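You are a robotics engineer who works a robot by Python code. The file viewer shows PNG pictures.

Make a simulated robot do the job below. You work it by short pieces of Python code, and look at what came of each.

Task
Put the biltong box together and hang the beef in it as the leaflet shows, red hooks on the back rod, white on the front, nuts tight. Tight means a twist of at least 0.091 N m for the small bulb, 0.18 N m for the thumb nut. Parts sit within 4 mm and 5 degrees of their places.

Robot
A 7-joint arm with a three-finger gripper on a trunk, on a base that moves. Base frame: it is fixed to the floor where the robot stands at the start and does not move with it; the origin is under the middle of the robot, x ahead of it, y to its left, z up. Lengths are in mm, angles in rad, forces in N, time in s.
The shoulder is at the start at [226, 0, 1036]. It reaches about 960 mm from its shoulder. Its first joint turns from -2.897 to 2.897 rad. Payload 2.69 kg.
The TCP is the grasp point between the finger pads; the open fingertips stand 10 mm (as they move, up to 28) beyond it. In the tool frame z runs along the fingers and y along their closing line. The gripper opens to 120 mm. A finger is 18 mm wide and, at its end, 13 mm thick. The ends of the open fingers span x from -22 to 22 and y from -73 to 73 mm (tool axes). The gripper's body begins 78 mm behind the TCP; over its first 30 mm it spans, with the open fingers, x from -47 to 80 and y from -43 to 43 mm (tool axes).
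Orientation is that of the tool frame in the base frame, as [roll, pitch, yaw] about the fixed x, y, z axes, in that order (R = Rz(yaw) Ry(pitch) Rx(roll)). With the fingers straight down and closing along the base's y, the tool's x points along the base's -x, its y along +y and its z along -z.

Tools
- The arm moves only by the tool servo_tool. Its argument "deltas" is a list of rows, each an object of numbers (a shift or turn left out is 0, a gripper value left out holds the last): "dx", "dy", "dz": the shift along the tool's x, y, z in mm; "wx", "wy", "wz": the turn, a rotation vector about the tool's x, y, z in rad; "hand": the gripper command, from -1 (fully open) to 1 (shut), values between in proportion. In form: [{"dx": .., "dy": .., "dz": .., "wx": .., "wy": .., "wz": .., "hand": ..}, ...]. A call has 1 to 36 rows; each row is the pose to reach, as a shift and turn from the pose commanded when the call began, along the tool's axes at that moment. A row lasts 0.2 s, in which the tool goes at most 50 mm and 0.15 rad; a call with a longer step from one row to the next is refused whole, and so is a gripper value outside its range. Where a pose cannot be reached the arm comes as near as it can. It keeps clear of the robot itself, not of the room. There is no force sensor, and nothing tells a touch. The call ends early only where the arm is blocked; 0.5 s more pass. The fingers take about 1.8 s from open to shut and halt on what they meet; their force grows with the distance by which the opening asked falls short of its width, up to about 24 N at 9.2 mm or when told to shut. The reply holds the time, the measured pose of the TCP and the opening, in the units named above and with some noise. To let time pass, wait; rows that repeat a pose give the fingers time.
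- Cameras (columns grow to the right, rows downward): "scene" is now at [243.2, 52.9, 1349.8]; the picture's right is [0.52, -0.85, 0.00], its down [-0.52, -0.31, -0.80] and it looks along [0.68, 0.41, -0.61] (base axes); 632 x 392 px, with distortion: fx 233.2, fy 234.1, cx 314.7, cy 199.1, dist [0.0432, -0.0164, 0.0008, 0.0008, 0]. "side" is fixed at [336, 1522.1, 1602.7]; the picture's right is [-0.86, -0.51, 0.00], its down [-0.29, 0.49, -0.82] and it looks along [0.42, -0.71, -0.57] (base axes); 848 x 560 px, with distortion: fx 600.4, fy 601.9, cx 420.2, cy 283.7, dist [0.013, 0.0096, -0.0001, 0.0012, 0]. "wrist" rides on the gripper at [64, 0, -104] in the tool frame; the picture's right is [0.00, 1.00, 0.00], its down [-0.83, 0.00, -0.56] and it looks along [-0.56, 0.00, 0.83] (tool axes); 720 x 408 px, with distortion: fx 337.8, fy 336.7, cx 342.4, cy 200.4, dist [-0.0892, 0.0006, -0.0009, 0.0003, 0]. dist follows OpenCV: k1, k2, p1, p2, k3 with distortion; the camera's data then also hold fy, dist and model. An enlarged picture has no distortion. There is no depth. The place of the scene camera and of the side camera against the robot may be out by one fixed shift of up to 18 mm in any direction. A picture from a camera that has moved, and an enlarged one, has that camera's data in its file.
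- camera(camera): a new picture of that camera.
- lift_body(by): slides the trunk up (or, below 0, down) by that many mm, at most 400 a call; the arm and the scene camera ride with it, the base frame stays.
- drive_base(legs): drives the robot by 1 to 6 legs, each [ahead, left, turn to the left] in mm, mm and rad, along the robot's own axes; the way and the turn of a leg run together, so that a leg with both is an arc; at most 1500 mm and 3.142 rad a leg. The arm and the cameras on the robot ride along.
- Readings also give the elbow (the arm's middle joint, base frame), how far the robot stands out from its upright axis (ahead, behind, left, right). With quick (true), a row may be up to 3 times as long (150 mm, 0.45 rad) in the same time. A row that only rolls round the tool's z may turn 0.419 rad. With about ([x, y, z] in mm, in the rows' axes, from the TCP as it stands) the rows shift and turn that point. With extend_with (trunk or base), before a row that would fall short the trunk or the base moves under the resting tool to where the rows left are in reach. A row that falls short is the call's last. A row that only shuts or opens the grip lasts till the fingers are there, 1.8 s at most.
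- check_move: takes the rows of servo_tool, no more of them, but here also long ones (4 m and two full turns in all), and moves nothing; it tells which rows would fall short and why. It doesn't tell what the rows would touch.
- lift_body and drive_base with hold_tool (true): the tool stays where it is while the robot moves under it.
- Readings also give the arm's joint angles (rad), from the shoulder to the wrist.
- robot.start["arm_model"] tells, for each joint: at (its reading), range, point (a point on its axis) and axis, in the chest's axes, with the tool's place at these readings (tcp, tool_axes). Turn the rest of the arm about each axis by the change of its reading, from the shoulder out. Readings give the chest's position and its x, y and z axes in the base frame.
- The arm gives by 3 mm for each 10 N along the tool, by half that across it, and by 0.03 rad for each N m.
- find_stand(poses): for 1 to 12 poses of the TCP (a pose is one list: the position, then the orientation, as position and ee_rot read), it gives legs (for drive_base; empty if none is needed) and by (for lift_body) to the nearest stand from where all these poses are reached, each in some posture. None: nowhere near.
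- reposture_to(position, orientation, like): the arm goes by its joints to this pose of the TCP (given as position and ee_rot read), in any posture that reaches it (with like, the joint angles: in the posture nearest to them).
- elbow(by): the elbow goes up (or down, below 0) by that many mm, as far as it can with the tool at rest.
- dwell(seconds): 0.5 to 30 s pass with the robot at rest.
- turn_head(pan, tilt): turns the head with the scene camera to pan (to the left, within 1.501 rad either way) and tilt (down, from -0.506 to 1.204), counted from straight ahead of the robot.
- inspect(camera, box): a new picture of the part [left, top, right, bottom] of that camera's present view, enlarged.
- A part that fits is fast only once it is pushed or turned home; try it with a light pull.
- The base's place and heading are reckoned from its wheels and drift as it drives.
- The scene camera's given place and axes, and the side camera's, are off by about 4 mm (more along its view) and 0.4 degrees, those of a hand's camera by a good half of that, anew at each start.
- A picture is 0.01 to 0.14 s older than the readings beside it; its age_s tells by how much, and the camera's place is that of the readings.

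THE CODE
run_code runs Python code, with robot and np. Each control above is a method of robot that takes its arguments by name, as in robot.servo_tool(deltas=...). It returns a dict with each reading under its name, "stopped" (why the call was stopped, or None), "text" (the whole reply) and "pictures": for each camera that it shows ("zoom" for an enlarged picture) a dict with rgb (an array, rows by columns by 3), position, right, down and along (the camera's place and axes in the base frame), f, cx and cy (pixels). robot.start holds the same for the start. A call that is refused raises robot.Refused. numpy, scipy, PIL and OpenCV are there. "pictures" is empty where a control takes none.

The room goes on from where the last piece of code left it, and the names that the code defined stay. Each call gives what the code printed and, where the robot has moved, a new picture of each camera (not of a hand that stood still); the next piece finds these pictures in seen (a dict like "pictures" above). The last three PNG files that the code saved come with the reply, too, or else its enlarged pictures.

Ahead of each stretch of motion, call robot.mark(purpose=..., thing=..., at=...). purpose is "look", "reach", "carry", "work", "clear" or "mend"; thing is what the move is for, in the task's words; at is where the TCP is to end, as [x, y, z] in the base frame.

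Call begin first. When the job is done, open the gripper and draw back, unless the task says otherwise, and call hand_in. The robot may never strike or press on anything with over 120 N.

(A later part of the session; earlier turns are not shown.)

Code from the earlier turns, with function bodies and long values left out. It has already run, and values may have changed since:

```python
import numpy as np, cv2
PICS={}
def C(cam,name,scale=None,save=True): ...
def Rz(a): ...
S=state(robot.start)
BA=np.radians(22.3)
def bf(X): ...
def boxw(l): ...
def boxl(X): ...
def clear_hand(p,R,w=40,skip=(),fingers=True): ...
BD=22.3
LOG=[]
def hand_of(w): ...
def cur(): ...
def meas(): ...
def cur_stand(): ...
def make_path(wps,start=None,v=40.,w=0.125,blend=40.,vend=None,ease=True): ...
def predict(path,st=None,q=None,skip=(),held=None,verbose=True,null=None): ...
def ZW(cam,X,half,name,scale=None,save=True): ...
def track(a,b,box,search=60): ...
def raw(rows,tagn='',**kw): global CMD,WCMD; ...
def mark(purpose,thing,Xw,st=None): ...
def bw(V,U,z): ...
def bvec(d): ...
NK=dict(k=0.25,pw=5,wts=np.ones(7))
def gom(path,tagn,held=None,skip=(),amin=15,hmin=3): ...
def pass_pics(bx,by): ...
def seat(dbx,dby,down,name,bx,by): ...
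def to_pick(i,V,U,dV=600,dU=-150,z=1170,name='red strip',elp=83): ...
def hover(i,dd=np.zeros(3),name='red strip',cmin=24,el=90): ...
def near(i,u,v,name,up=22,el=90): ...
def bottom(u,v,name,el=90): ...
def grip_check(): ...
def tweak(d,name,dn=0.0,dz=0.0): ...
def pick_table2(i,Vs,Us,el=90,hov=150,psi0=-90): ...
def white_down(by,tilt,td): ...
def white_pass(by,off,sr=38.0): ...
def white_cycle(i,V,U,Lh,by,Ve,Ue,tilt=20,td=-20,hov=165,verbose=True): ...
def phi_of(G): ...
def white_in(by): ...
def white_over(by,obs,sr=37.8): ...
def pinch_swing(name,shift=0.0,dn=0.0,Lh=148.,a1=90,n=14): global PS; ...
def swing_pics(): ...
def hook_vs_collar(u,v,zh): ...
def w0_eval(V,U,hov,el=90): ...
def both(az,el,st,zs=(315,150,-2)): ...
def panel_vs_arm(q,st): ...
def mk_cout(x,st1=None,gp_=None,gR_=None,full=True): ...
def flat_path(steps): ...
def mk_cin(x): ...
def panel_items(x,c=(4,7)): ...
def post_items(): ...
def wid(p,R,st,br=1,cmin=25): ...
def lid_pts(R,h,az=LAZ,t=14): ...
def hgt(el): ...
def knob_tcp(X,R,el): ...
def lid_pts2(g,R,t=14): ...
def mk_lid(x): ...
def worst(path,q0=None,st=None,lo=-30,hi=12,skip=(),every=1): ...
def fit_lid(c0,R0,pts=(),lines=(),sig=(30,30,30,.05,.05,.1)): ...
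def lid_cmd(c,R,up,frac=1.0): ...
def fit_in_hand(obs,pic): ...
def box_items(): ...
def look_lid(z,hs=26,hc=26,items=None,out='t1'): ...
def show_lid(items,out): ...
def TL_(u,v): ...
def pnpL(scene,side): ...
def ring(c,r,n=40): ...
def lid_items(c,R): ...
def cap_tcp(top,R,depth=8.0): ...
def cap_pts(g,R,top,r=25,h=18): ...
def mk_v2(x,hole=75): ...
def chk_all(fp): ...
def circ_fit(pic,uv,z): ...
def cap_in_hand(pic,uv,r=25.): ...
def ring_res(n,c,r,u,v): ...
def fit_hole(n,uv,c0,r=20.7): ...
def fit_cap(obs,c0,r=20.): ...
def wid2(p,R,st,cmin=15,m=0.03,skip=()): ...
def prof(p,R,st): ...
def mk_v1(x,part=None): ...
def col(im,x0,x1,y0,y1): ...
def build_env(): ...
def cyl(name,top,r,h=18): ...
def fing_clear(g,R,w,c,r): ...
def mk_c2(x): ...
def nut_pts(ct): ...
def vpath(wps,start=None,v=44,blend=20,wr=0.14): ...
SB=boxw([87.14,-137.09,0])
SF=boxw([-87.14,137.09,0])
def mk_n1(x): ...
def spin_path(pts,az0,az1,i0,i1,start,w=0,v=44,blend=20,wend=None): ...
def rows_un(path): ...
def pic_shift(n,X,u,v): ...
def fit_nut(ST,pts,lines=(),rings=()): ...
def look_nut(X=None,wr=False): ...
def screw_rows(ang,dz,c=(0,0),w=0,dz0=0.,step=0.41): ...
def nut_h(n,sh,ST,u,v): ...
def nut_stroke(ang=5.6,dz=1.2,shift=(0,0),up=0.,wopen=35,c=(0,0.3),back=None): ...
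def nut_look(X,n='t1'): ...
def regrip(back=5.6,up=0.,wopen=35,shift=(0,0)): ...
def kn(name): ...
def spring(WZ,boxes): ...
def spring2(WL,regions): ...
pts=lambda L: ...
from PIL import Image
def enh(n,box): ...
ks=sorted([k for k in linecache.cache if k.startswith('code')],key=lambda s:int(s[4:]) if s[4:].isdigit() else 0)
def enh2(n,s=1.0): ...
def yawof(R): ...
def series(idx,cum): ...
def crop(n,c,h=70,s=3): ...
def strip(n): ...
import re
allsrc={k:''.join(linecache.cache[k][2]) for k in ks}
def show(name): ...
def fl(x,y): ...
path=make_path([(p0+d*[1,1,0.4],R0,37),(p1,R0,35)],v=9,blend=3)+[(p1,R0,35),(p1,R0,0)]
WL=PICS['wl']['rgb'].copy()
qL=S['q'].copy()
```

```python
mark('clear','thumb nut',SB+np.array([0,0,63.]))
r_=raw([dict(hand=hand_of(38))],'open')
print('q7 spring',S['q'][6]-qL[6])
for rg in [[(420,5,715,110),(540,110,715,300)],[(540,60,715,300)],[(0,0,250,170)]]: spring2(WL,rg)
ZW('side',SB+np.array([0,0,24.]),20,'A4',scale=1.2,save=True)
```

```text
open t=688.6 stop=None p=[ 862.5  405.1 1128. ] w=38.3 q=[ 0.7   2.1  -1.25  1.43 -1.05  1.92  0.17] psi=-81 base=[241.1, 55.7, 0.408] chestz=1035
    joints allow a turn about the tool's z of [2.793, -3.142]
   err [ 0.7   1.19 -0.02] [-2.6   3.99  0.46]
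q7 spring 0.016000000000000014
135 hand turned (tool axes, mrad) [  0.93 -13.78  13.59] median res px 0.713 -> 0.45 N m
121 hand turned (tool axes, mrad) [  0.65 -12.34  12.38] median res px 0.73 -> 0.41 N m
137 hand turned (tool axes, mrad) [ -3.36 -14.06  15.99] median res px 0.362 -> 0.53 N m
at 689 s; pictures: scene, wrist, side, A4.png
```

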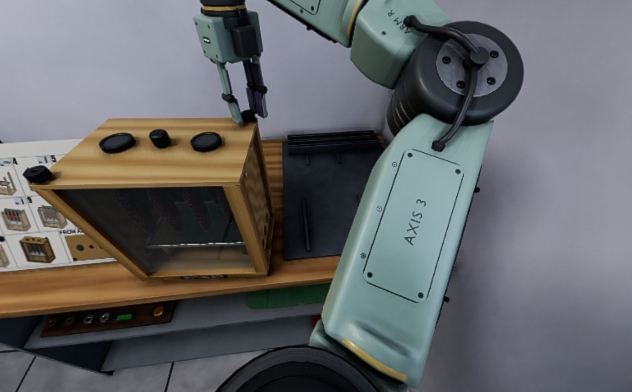

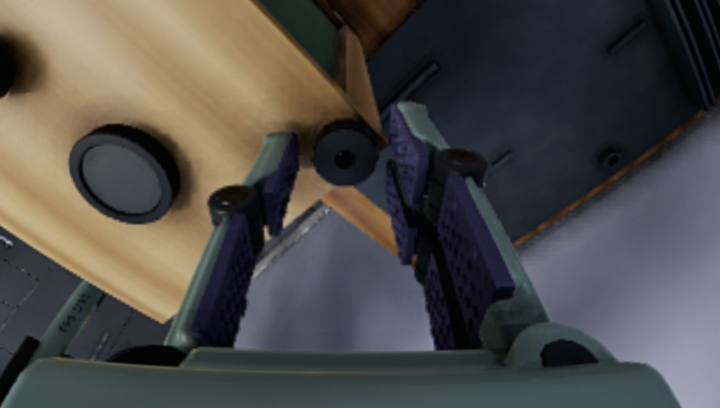

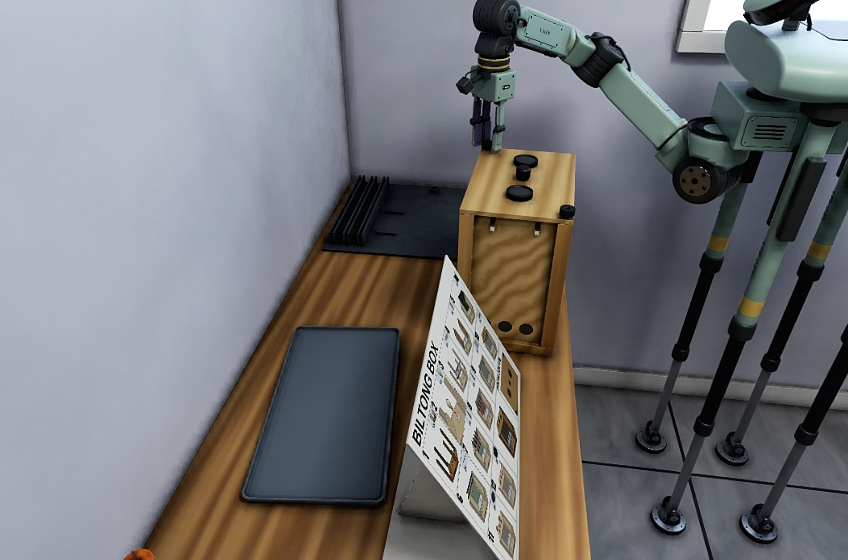

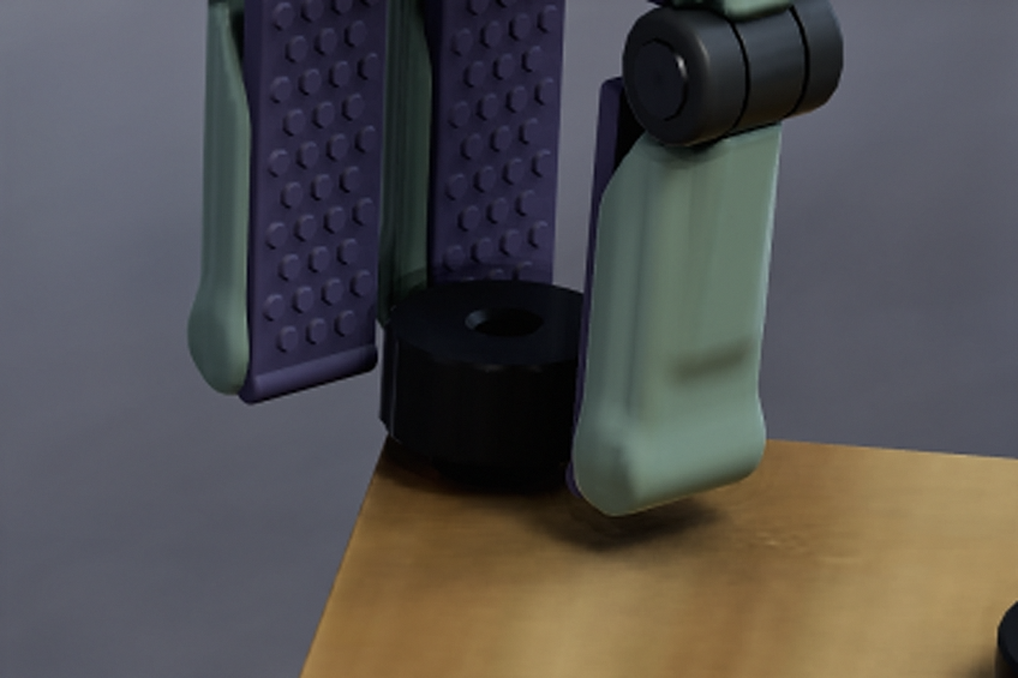

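```python
p0,R0=cur(); print(boxl(p0),bf(p0),[bf(boxw([x,y,0])).round() for x,y in ((-100,-150),(100,-150))])
zt=boxw([0,0,62.5])[2]
for V,U,z in [(850,-130,1140),(800,-140,1135),(760,-150,1130)]:
    pw=[(p0+[0,0,10],R0,38),(np.r_[p0[:2],zt],R0,38)]
    pw+=make_path([(np.r_[(p0+bw(-12,-55,0))[:2],zt],R0,50),(bw(V,U,z),R0,120)],start=(np.r_[p0[:2],zt],R0),v=30,blend=20)
    predict(pw,null=NK); worst(pw,every=2,lo=-15,hi=30); print([round(clear_hand(a,b,c,())[0]) for a,b,c in pw])
    print(robot.check_move(deltas=rows_un(pw))['text'][:200])
```

```text
[  84.98 -138.02   43.4 ] [  -87.54   926.68 -1128.02] [array([  -64.,   743., -1085.]), array([ -102.,   939., -1085.])]
  rows 95 arm -50 fore/postFR @27 | hand -33 hand/panelF @13  | lim 0.00 j3 @54 SHORT 1499 @94 psi [-82, -80, -97, 91, -123, 109, -64] 113 q [-2.15  0.64 -2.02  0.09 -2.67  0.06  2.86]
-81:175 elbow/wallR@-82 | -82:166 elbow/wallR@-82 | -82:135 elbow/wallR@-89 | -81:122 elbow/wallR@-88 | -80:107 fore/lid@-96 | -80:59 fore/lid@-95 | -79:10 fore/lid@-95 | -79:-38 fore/lid@-95 | -79:-31 fore/postFR@-95 | -80:-27 fore/lid@-57 | -82:-39 fore/postFR@-55 | -84:-54 fore/postFR@-57 | -86:-53 fore/postFR@-75 | -90:-60 elbow/panelR@-63 | -93:-61 elbow/panelR@-70 | -97:-62 elbow/postFR@-82 | -100:-53 elbow/postFR@-86 | -104:-29 elbow/bench@-104 | -107:4 elbow/bench@-95 | -109:61 elbow/bench@-86 | -107:136 upper/bench@-95 | -96:202 upper/bench@-96 | -89:205 upper/bench@-89 | 89:220 upper/bench@90 | 91:224 upper/bench@91 | 93:227 upper/bench@93 | -77:182 upper/bench@-77 | -54:160 upper/bench@-54 | 115:175 upper/bench@116 | -131:186 upper/bench@-131 | -123:227 upper/bench@-123 | -118:228 upper/bench@-119 | 88:247 upper/postFR@88 | -74:233 upper/bench@-75 | -45:237 upper/bench@-46 | 107:247 upper/postFR@107 | 106:247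 upper/postFR@106 | 97:247 upper/postFR@98 | 124:247 upper/postFR@124 | 109:247 upper/postFR@110 | -95:247 upper/postFR@-95 | -62:247 upper/postFR@-62 | 107:247 upper/postFR@107 | -62:247 upper/postFR@-63 | 82:247 upper/postFR@83 | -63:247 upper/postFR@-64 | 80:247 upper/postFR@81 | 112:247 upper/postFR@113
[3, 10, 9, 14, 10, -7, -3, -11, -13, -7, -16, -28, -31, -33, -29, -16, -11, -12, -13, -6, 7, 11, 3, 15, 27, 40, 53, 71, 94, 119, 145, 165, 185, 207, 229, 253, 278, 303, 329, 355, 381, 408, 435, 462, 489, 516, 543, 571, 598, 626, 654, 681, 709, 737, 765, 793, 821, 849, 877, 905, 933, 947, 961, 974, 987, 1000, 1014, 1027, 1040, 1054, 1069, 1084, 1099, 1115, 1131, 1148, 1165, 1183, 1201, 1219, 1237, 1256, 1275, 1294, 1314, 1334, 1354, 1374, 1395, 1416, 1437, 1458, 1476, 1490, 1499]
Traceback (most recent call last):
  File "code481", line 7, in <module>
    print(robot.check_move(deltas=rows_un(pw))['text'][:200])
          ~~~~~~~~~~~~~~~~^^^^^^^^^^^^^^^^^^^^
Refused: the rows must be a list of 1 to 36 entries
at 689 s; pictures: none, as the robot has not moved
```

```python
for k in ks:
    for m in re.finditer(r'^.*\bRB\s*=.*$',allsrc[k],re.M): print(k,m.group(0)[:200])
for n in ('bf','bw','wf'):
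    for k in ks:
        for m in re.finditer(r'^.*(def %s\(|\b%s\s*=\s*lambda).*$'%(n,n),allsrc[k],re.M): print(k,m.group(0)[:200])
print(BD,np.degrees(BA))
```

```text
code19 BA=np.radians(22.3); RB=Rz(BA)
code167     hB,RB=seatpose(40,-30,32,-3); sB,_=seatpose(40,-30,-26,-3); hF,RF=seatpose(-40,30,32,-1.5); sF,_=seatpose(-40,30,-26,-1.5)
code174 hB,RB=seatpose(40,-30,34,-3)
code176 RB=Rz(BA)
code8 def bf(X): X=np.array(X); return np.array([X@eV,X@eU,X[2]])
code19 def bf(X): return RB.T@np.array(X,float)
code138 def bw(V,U,z): return wf([V,U,z])
code16 def wf(v): return v[0]*eV+v[1]*eU+np.array([0,0,v[2]])
code19 def wf(v): return RB@np.array(v,float)
22.3 22.3
at 689 s; pictures: none, as the robot has not moved
```

```python
RB=Rz(BA); build_env()
p0,R0=cur(); print(boxl(p0),bf(p0),[bf(boxw([x,y,0])).round() for x,y in ((-100,-150),(100,-150))],bf(cur_stand()[0]))
zt=boxw([0,0,62.5])[2]
PL={}
for V,U,z in [(860,-125,1140),(810,-135,1135),(770,-145,1130)]:
    pw=[(p0+[0,0,10],R0,38),(np.r_[p0[:2],zt],R0,38)]
    pw+=make_path([(np.r_[(p0+bw(-12,-55,0))[:2],zt],R0,50),(bw(V,U,z),R0,120)],start=(np.r_[p0[:2],zt],R0),v=30,blend=20)
    predict(pw,null=NK); worst(pw,every=2,lo=-15,hi=30); print([round(clear_hand(a,b,c,())[0]) for a,b,c in pw])
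    print(robot.check_move(deltas=rows_un(pw))['text'][:200]); PL[V]=pw
```

```text
[  84.98 -138.02   43.4 ] [ 930.44   26.05 1128.02] [array([ 745.,   27., 1085.]), array([ 945.,   13., 1085.])] [ 449.19  -45.95 1034.6 ]
  rows 10 arm 70 elbow/wallR @9 | hand 3 finger/nutBR @0  | lim 0.03 j6 @6  psi [-82, -82, -83, -84, -85, -86, -86, -86, -86, -86] -86 q [ 1.17  2.05 -1.06  1.65 -1.    1.97 -0.01]
-81:175 elbow/wallR@-82 | -83:168 elbow/wallR@-83 | -84:132 elbow/wallR@-85 | -86:97 elbow/wallR@-86 | -86:76 elbow/wallR@-86
[3, 10, 11, 16, 34, 50, 66, 80, 91, 98]
every row is in reach
  rows 11 arm 48 elbow/wallR @10 | hand 3 finger/nutBR @0  | lim 0.03 j6 @4  psi [-82, -82, -83, -84, -85, -85, -86, -87, -87, -87, -87] -87 q [ 1.31  2.03 -0.97  1.81 -0.93  1.96  0.03]
-81:175 elbow/wallR@-82 | -83:167 elbow/wallR@-83 | -84:129 elbow/wallR@-85 | -86:90 elbow/wallR@-89 | -87:61 elbow/wallR@-90 | -86:46 elbow/wallR@-90
[3, 10, 11, 17, 37, 49, 64, 79, 92, 102, 109]
every row is in reach
  rows 12 arm 34 elbow/wallR @11 | hand 3 finger/nutBR @0  | lim 0.03 j6 @4  psi [-82, -83, -85, -86, -87, -88] -88 q [ 1.43  2.01 -0.9   1.92 -0.88  1.96  0.04]
-81:175 elbow/wallR@-82 | -83:166 elbow/wallR@-83 | -84:127 elbow/wallR@-85 | -85:87 elbow/wallR@-89 | -87:55 elbow/wallR@-90 | -88:36 elbow/wallR@-91
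[3, 10, 12, 18, 37, 49, 62, 76, 91, 103, 113, 120]
every row is in reach
at 689 s; pictures: scene, wrist, side
```

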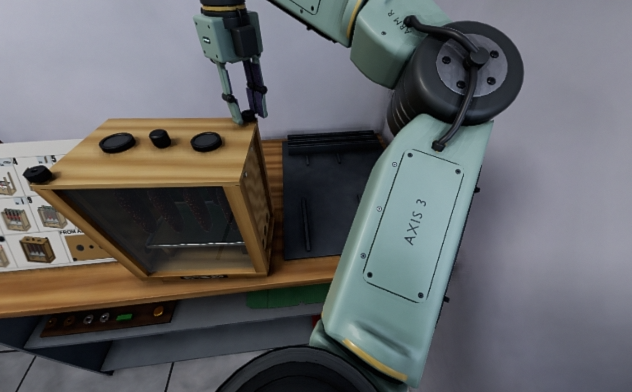

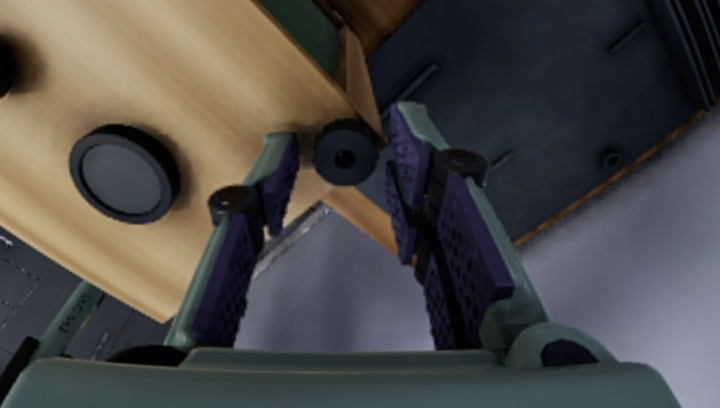

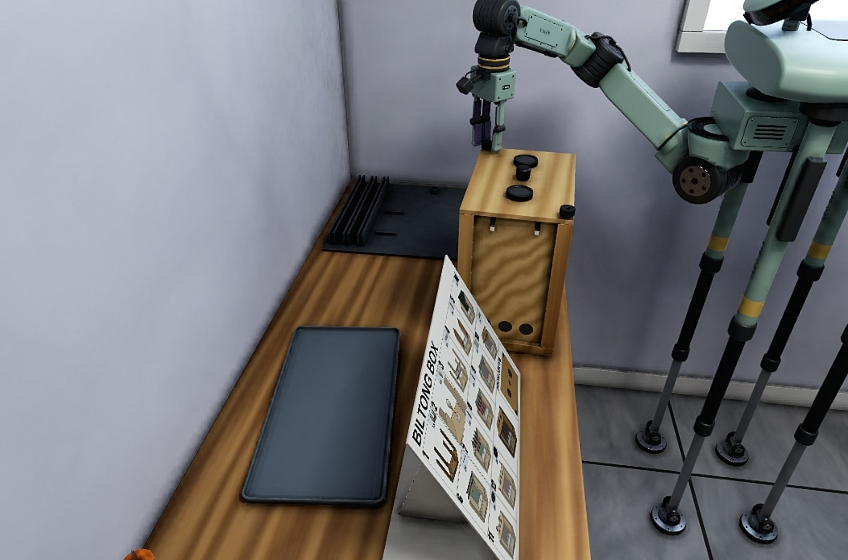

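```python
pw=[(p0+[0,0,10],R0,38),(np.r_[p0[:2],zt],R0,38)]
pw+=make_path([(np.r_[(p0+bw(-10,-55,0))[:2],zt],R0,50),(bw(875,-135,1140),R0,110)],start=(np.r_[p0[:2],zt],R0),v=28,blend=20)
predict(pw,null=NK); t=robot.check_move(deltas=rows_un(pw))['text']; print(t[:100],[round(clear_hand(a,b,c,())[0]) for a,b,c in pw])
if 'every row' in t and predict.res['arm']>55:
    mark('clear','thumb nut',pw[-1][0]); raw(rows_un(pw),'clear')
    ZW('scene',boxw([-40,0,-130]),150,'F0',scale=2.0); ZW('side',boxw([0,0,-130]),170,'F1',scale=1.5)
```

```text
rows 10 arm 73 elbow/wallR @9 | hand 3 finger/nutBR @0  | lim 0.02 j6 @6  psi [-82, -82, -83, -84, -85, -86, -86, -87, -87, -86] -86 q [ 1.15  2.06 -1.09  1.6  -1.02  1.98 -0.06]
every row is in reach [3, 10, 11, 15, 34, 53, 71, 87, 100, 109]
clear t=691.1 stop=None p=[ 877.2  236.1 1140.4] w=109.7 q=[ 1.13  2.03 -1.07  1.59 -1.05  2.   -0.04] psi=-89 base=[241.2, 55.7, 0.408] chestz=1035
    joints allow a turn about the tool's z of [0.698, -2.967]
   err [2.12 2.   0.4 ] [ 3.9  -1.08  1.47]
at 691 s; pictures: scene, wrist, side, F0.png, F1.png
```

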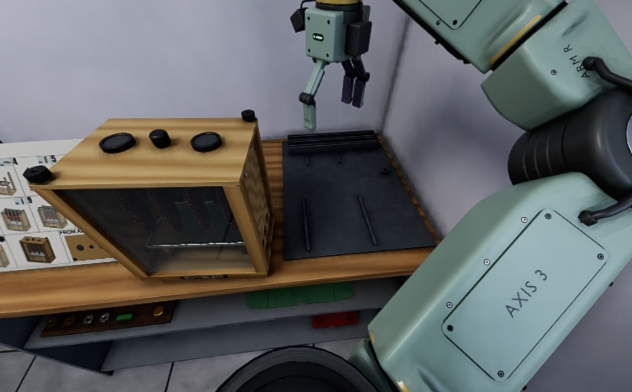

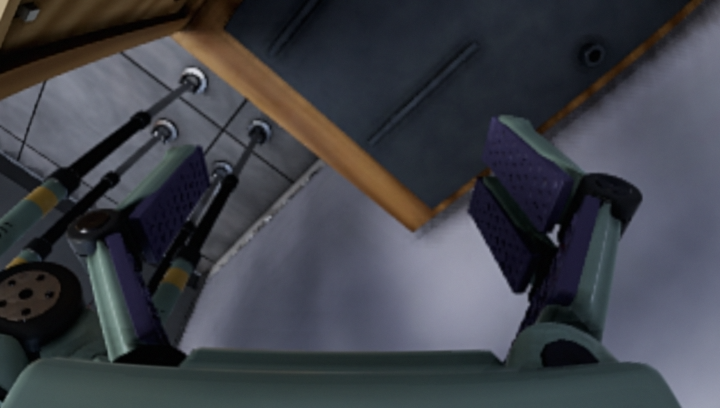

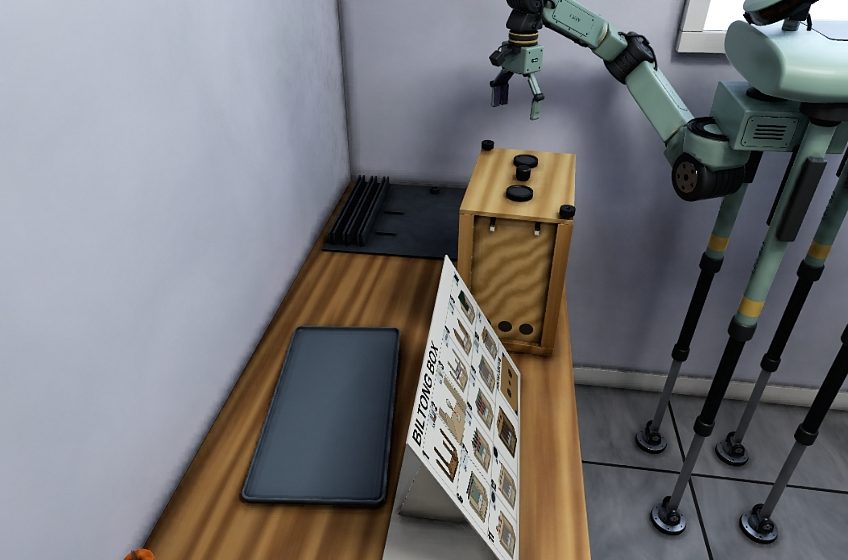

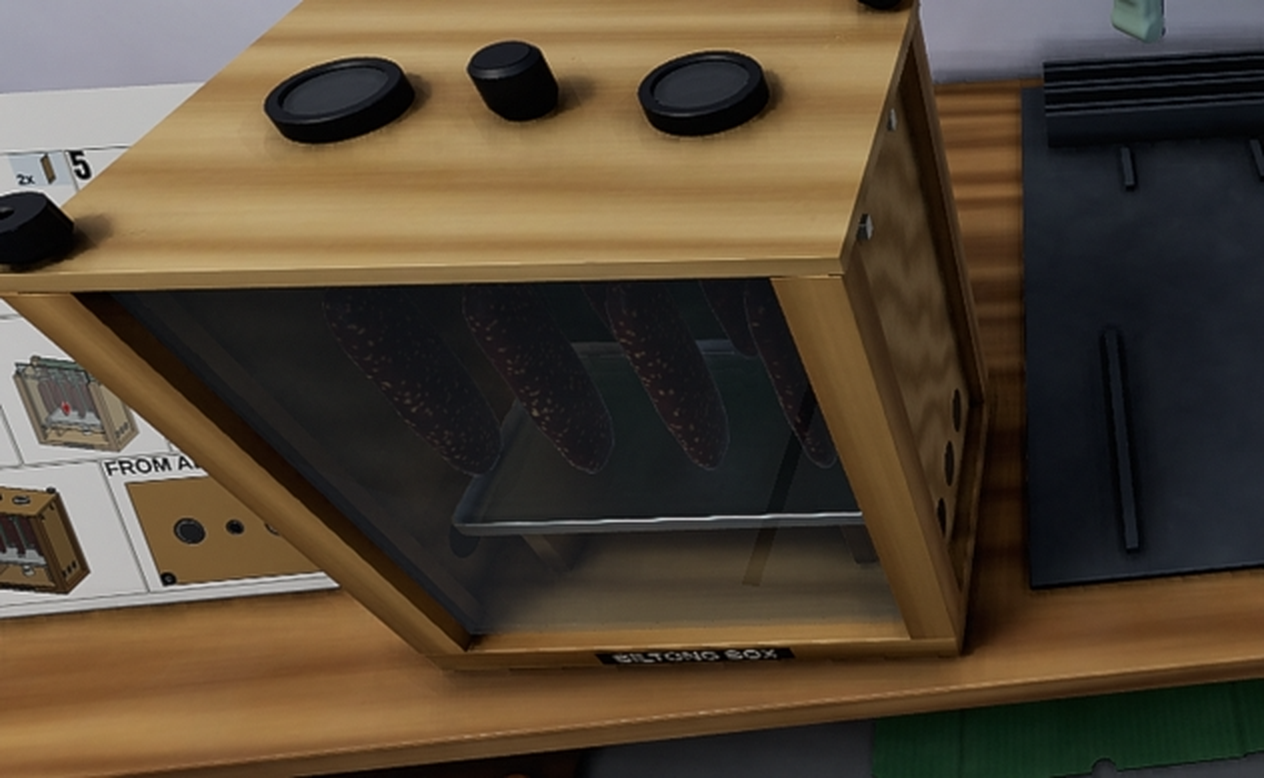

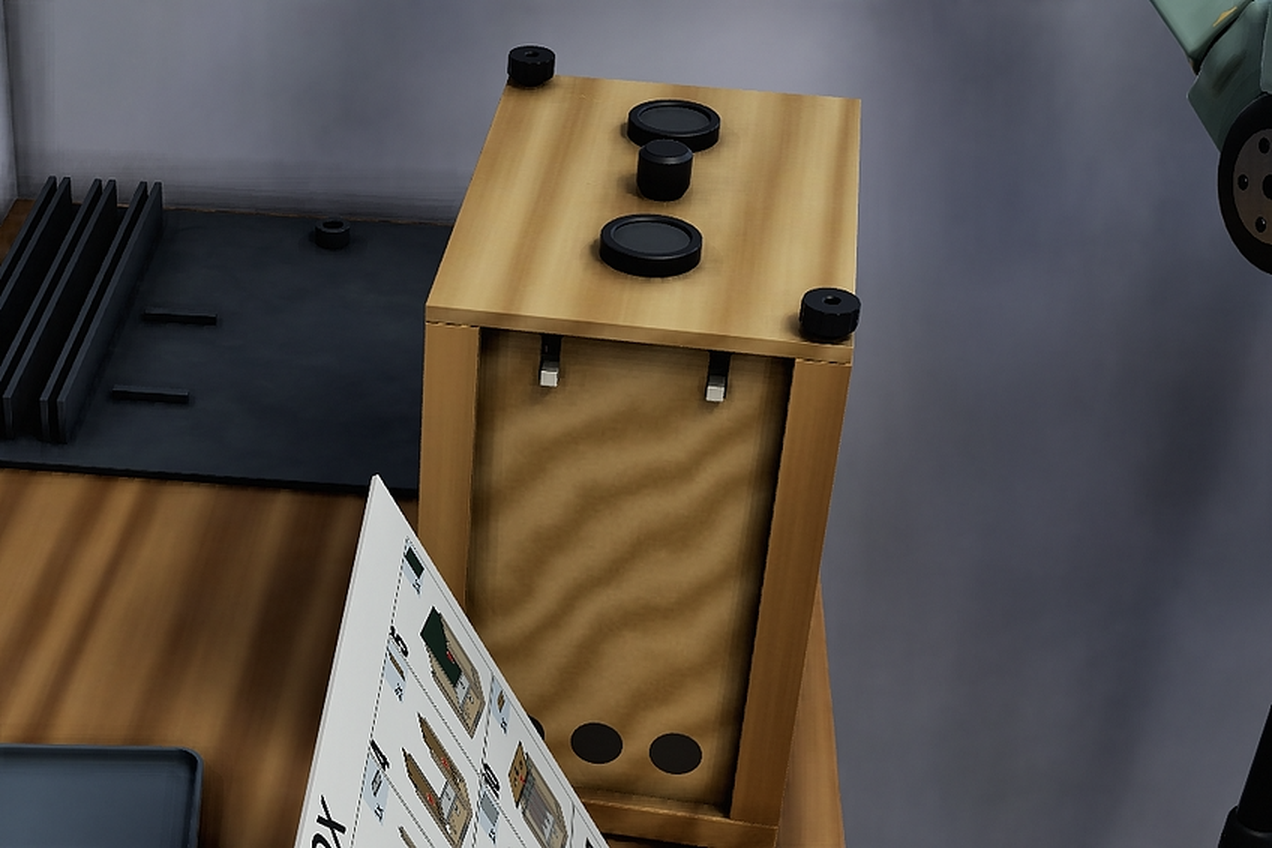

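```python
idx=[k for k in ks if 'bulb' in allsrc[k].lower() and int(k[4:])<140]; print(idx)
for i,(tg,s) in enumerate(LOG[:48]): print(i,tg,s['t'],s['p'],'w',s['w'],'q7 %.3f'%s['q'][6],'yaw %.4f'%yawof(s['R']))
ZW('side',SF+np.array([0,0,15.]),26,'F2',scale=1.0); ZW('side',SB+np.array([0,0,15.]),24,'F3',scale=1.0); ZW('scene',boxw([0,0,10]),130,'F4',scale=2.0)
```

```text
['code8', 'code18', 'code19', 'code27', 'code29', 'code31', 'code32', 'code33', 'code35', 'code36', 'code37', 'code38', 'code39', 'code40', 'code41', 'code42', 'code48', 'code49', 'code50', 'code51', 'code52', 'code53', 'code58']
0 elbow 1.1 [ 436.6 -235.3 1056.4] w 119.9 q7 -1.854 yaw 3.1400
1 drive 4.2 [ 806.7  -36.2 1057.1] w 119.9 q7 -1.855 yaw -2.7510
2 reach 6.0 [ 919.1  -16.9 1042.3] w 85.0 q7 -1.649 yaw -2.7510
3 reach 8.7 [1160.    67.8  895.5] w 50.1 q7 -1.018 yaw -2.7540
4 grip 10.6 [1157.    66.7  840.8] w 26.6 q7 -1.044 yaw -2.7450
5 centre 12.1 [1159.8   68.3  841.8] w 26.6 q7 -1.040 yaw -2.7460
6 elbow 13.3 [1159.8   68.3  841.7] w 26.6 q7 -0.963 yaw -2.7480
7 carry 19.9 [733.  489.3 894.1] w 26.6 q7 -2.857 yaw -0.2030
8 nudge 20.7 [739.7 489.3 882.2] w 26.6 q7 -2.864 yaw -0.2030
9 nudge 21.5 [737.9 489.1 869.9] w 26.6 q7 -2.868 yaw -0.2030
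10 nudge 22.6 [738.5 488.9 867.5] w 26.1 q7 -2.878 yaw -0.1950
11 screw 26.2 [738.7 490.4 864.1] w 26.1 q7 2.808 yaw 0.3840
12 screw 33.9 [738.1 490.  860.8] w 25.5 q7 2.810 yaw 0.3820
13 screw 41.6 [738.8 490.3 861. ] w 25.8 q7 2.815 yaw 0.3810
14 screw 46.8 [737.3 490.9 862.3] w 25.8 q7 2.806 yaw 0.3870
15 clear 48.9 [738.1 491.8 911.3] w 45.4 q7 2.819 yaw 0.3850
16 drive 52.7 [369.  616.8 911.4] w 45.4 q7 2.819 yaw 0.3850
17 reposture 56.0 [ 704.2  202.4 1260.2] w 45.4 q7 1.501 yaw 0.8890
18 elbow 58.6 [ 704.5  203.1 1261.3] w 45.4 q7 1.442 yaw 0.8860
19 swap 66.1 [ 558.5  145.6 1038.3] w 40.7 q7 0.365 yaw -2.7070
20 head 67.6 [ 558.4  145.6 1038.4] w 40.7 q7 0.365 yaw -2.7070
21 drive 69.7 [ 810.5  239.7 1038.8] w 40.7 q7 0.365 yaw -2.7060
22 reach 72.0 [1053.9  275.8  870.5] w 40.7 q7 0.033 yaw -2.7060
23 grip 73.6 [1057.5  281.3  836.8] w 0.0 q7 0.019 yaw -2.7040
24 mend 76.0 [1048.4  286.1  848.5] w 41.9 q7 0.080 yaw -2.7040
25 lower 77.2 [1049.7  285.5  831.8] w 41.9 q7 0.070 yaw -2.7040
26 grip 78.8 [1050.8  283.4  824.2] w 17.0 q7 0.068 yaw -2.7040
27 carry 81.4 [ 856.   211.  1123.1] w 17.0 q7 0.302 yaw -2.8090
28 carry 84.7 [729.  478.5 926.2] w 17.0 q7 1.220 yaw -2.8190
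29 set 85.8 [729.8 477.4 907. ] w 17.0 q7 1.223 yaw -2.8190
30 clear 87.3 [730.9 479.  936.5] w 35.5 q7 1.206 yaw -2.8190
31 reach 91.0 [1000.1  373.2 1151.4] w 19.7 q7 -1.361 yaw -1.1800
32 drive 93.5 [1140.3  222.7 1152.1] w 19.7 q7 -1.356 yaw -1.1800
33 reach 95.1 [1196.9  359.1 1109.7] w 19.7 q7 -1.400 yaw -1.2180
34 down 96.6 [1206.3  363.4 1063.4] w 19.7 q7 -1.372 yaw -1.1820
35 grip 98.4 [1207.7  362.  1063.9] w 5.2 q7 -1.407 yaw -1.1510
36 lift 101.0 [1168.   208.1 1203.8] w 5.2 q7 -1.723 yaw -0.6390
37 drive 103.2 [ 898.3  234.4 1203.1] w 5.2 q7 -1.723 yaw -0.6460
38 carry 106.2 [ 768.6  349.9 1390. ] w 5.2 q7 -2.457 yaw 0.3280
39 align 107.4 [ 775.   347.3 1365.1] w 5.2 q7 -2.417 yaw 0.3160
40 lower 108.5 [ 775.1  347.7 1355.5] w 5.2 q7 -2.402 yaw 0.3160
41 lower 111.7 [ 774.5  348.3 1093. ] w 5.2 q7 -2.126 yaw 0.3220
42 seat 112.8 [ 772.8  347.  1081. ] w 5.2 q7 -2.117 yaw 0.3220
43 open 113.4 [ 772.9  347.  1081.1] w 21.9 q7 -2.117 yaw 0.3220
44 up 114.6 [ 773.4  348.6 1157.6] w 21.9 q7 -2.171 yaw 0.3230
45 drive 116.8 [1051.3  365.1 1157.5] w 21.9 q7 -2.169 yaw 0.3270
46 pre 120.7 [1270.8  204.1 1120.1] w 18.9 q7 -1.689 yaw -1.1680
47 down 122.3 [1283.   186.1 1063.8] w 18.9 q7 -1.606 yaw -1.1670
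at 691 s; pictures: F2.png, F3.png, F4.png
```

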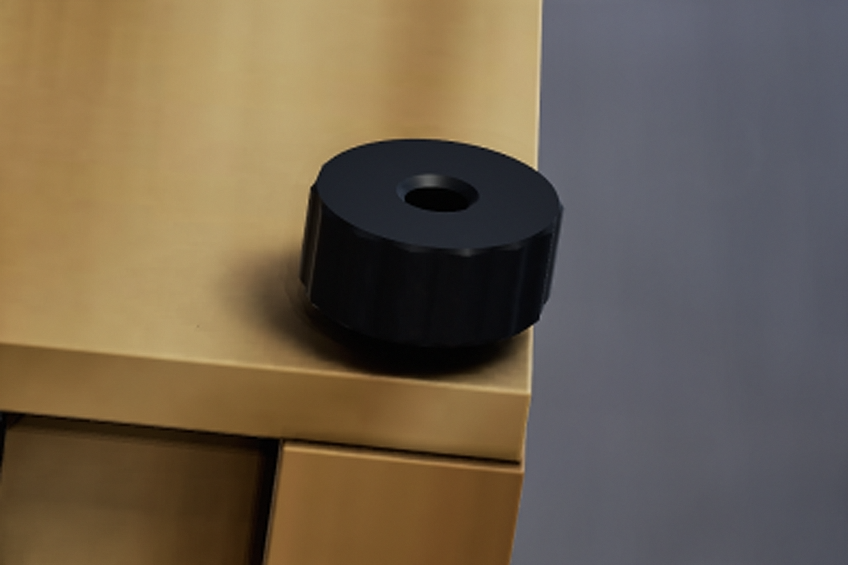

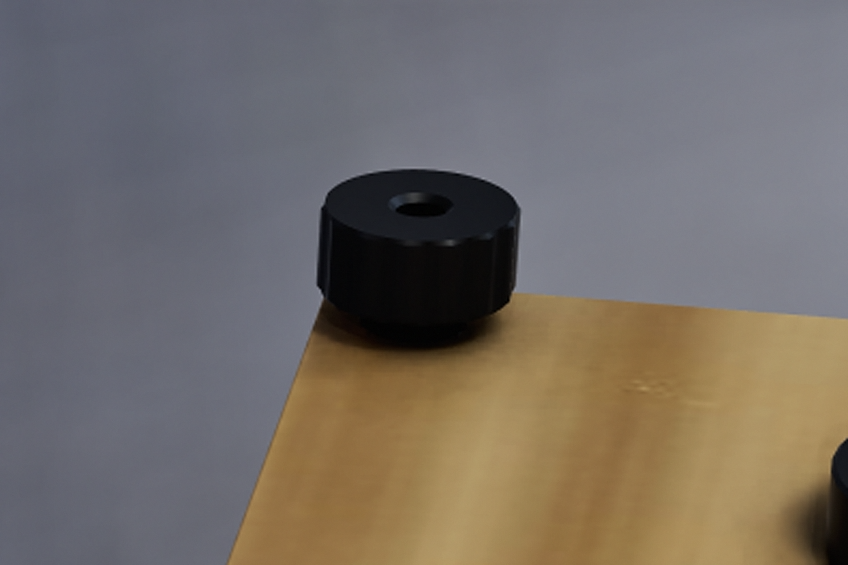

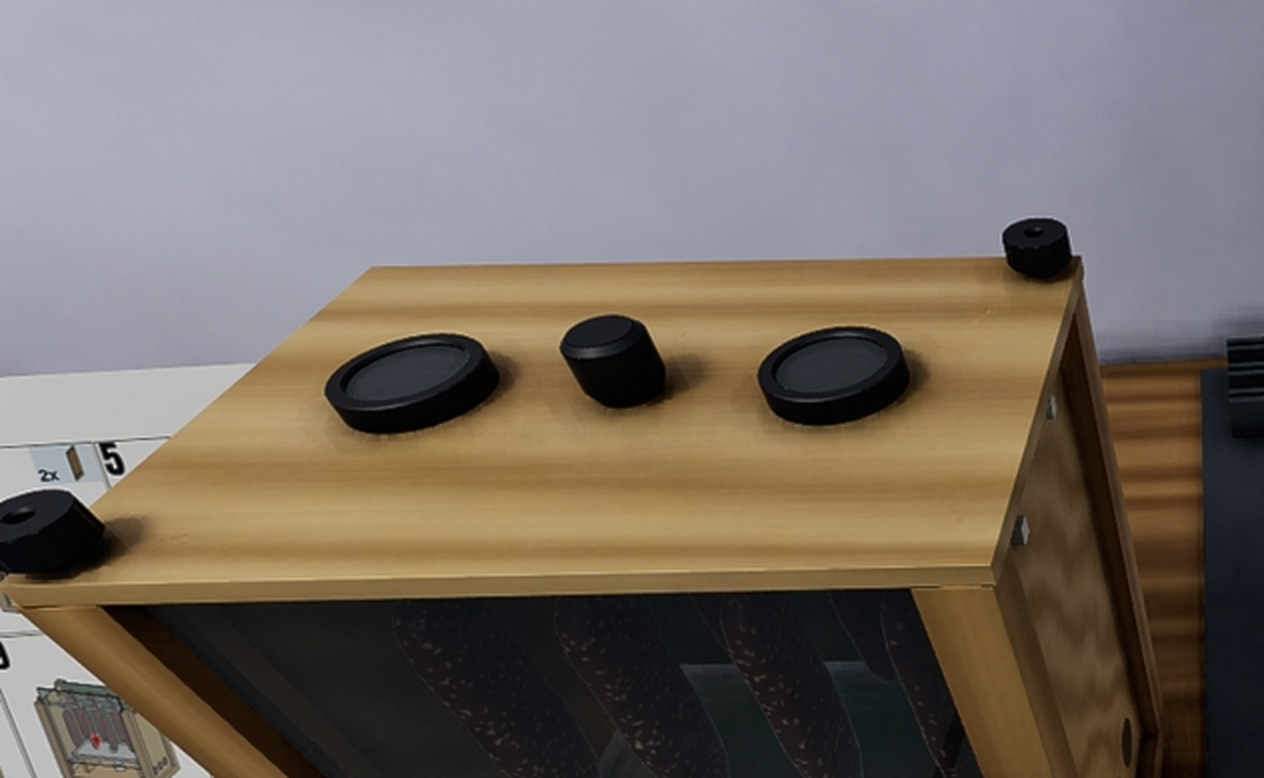

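Request:
hand_in()

```text
Handed in.
```

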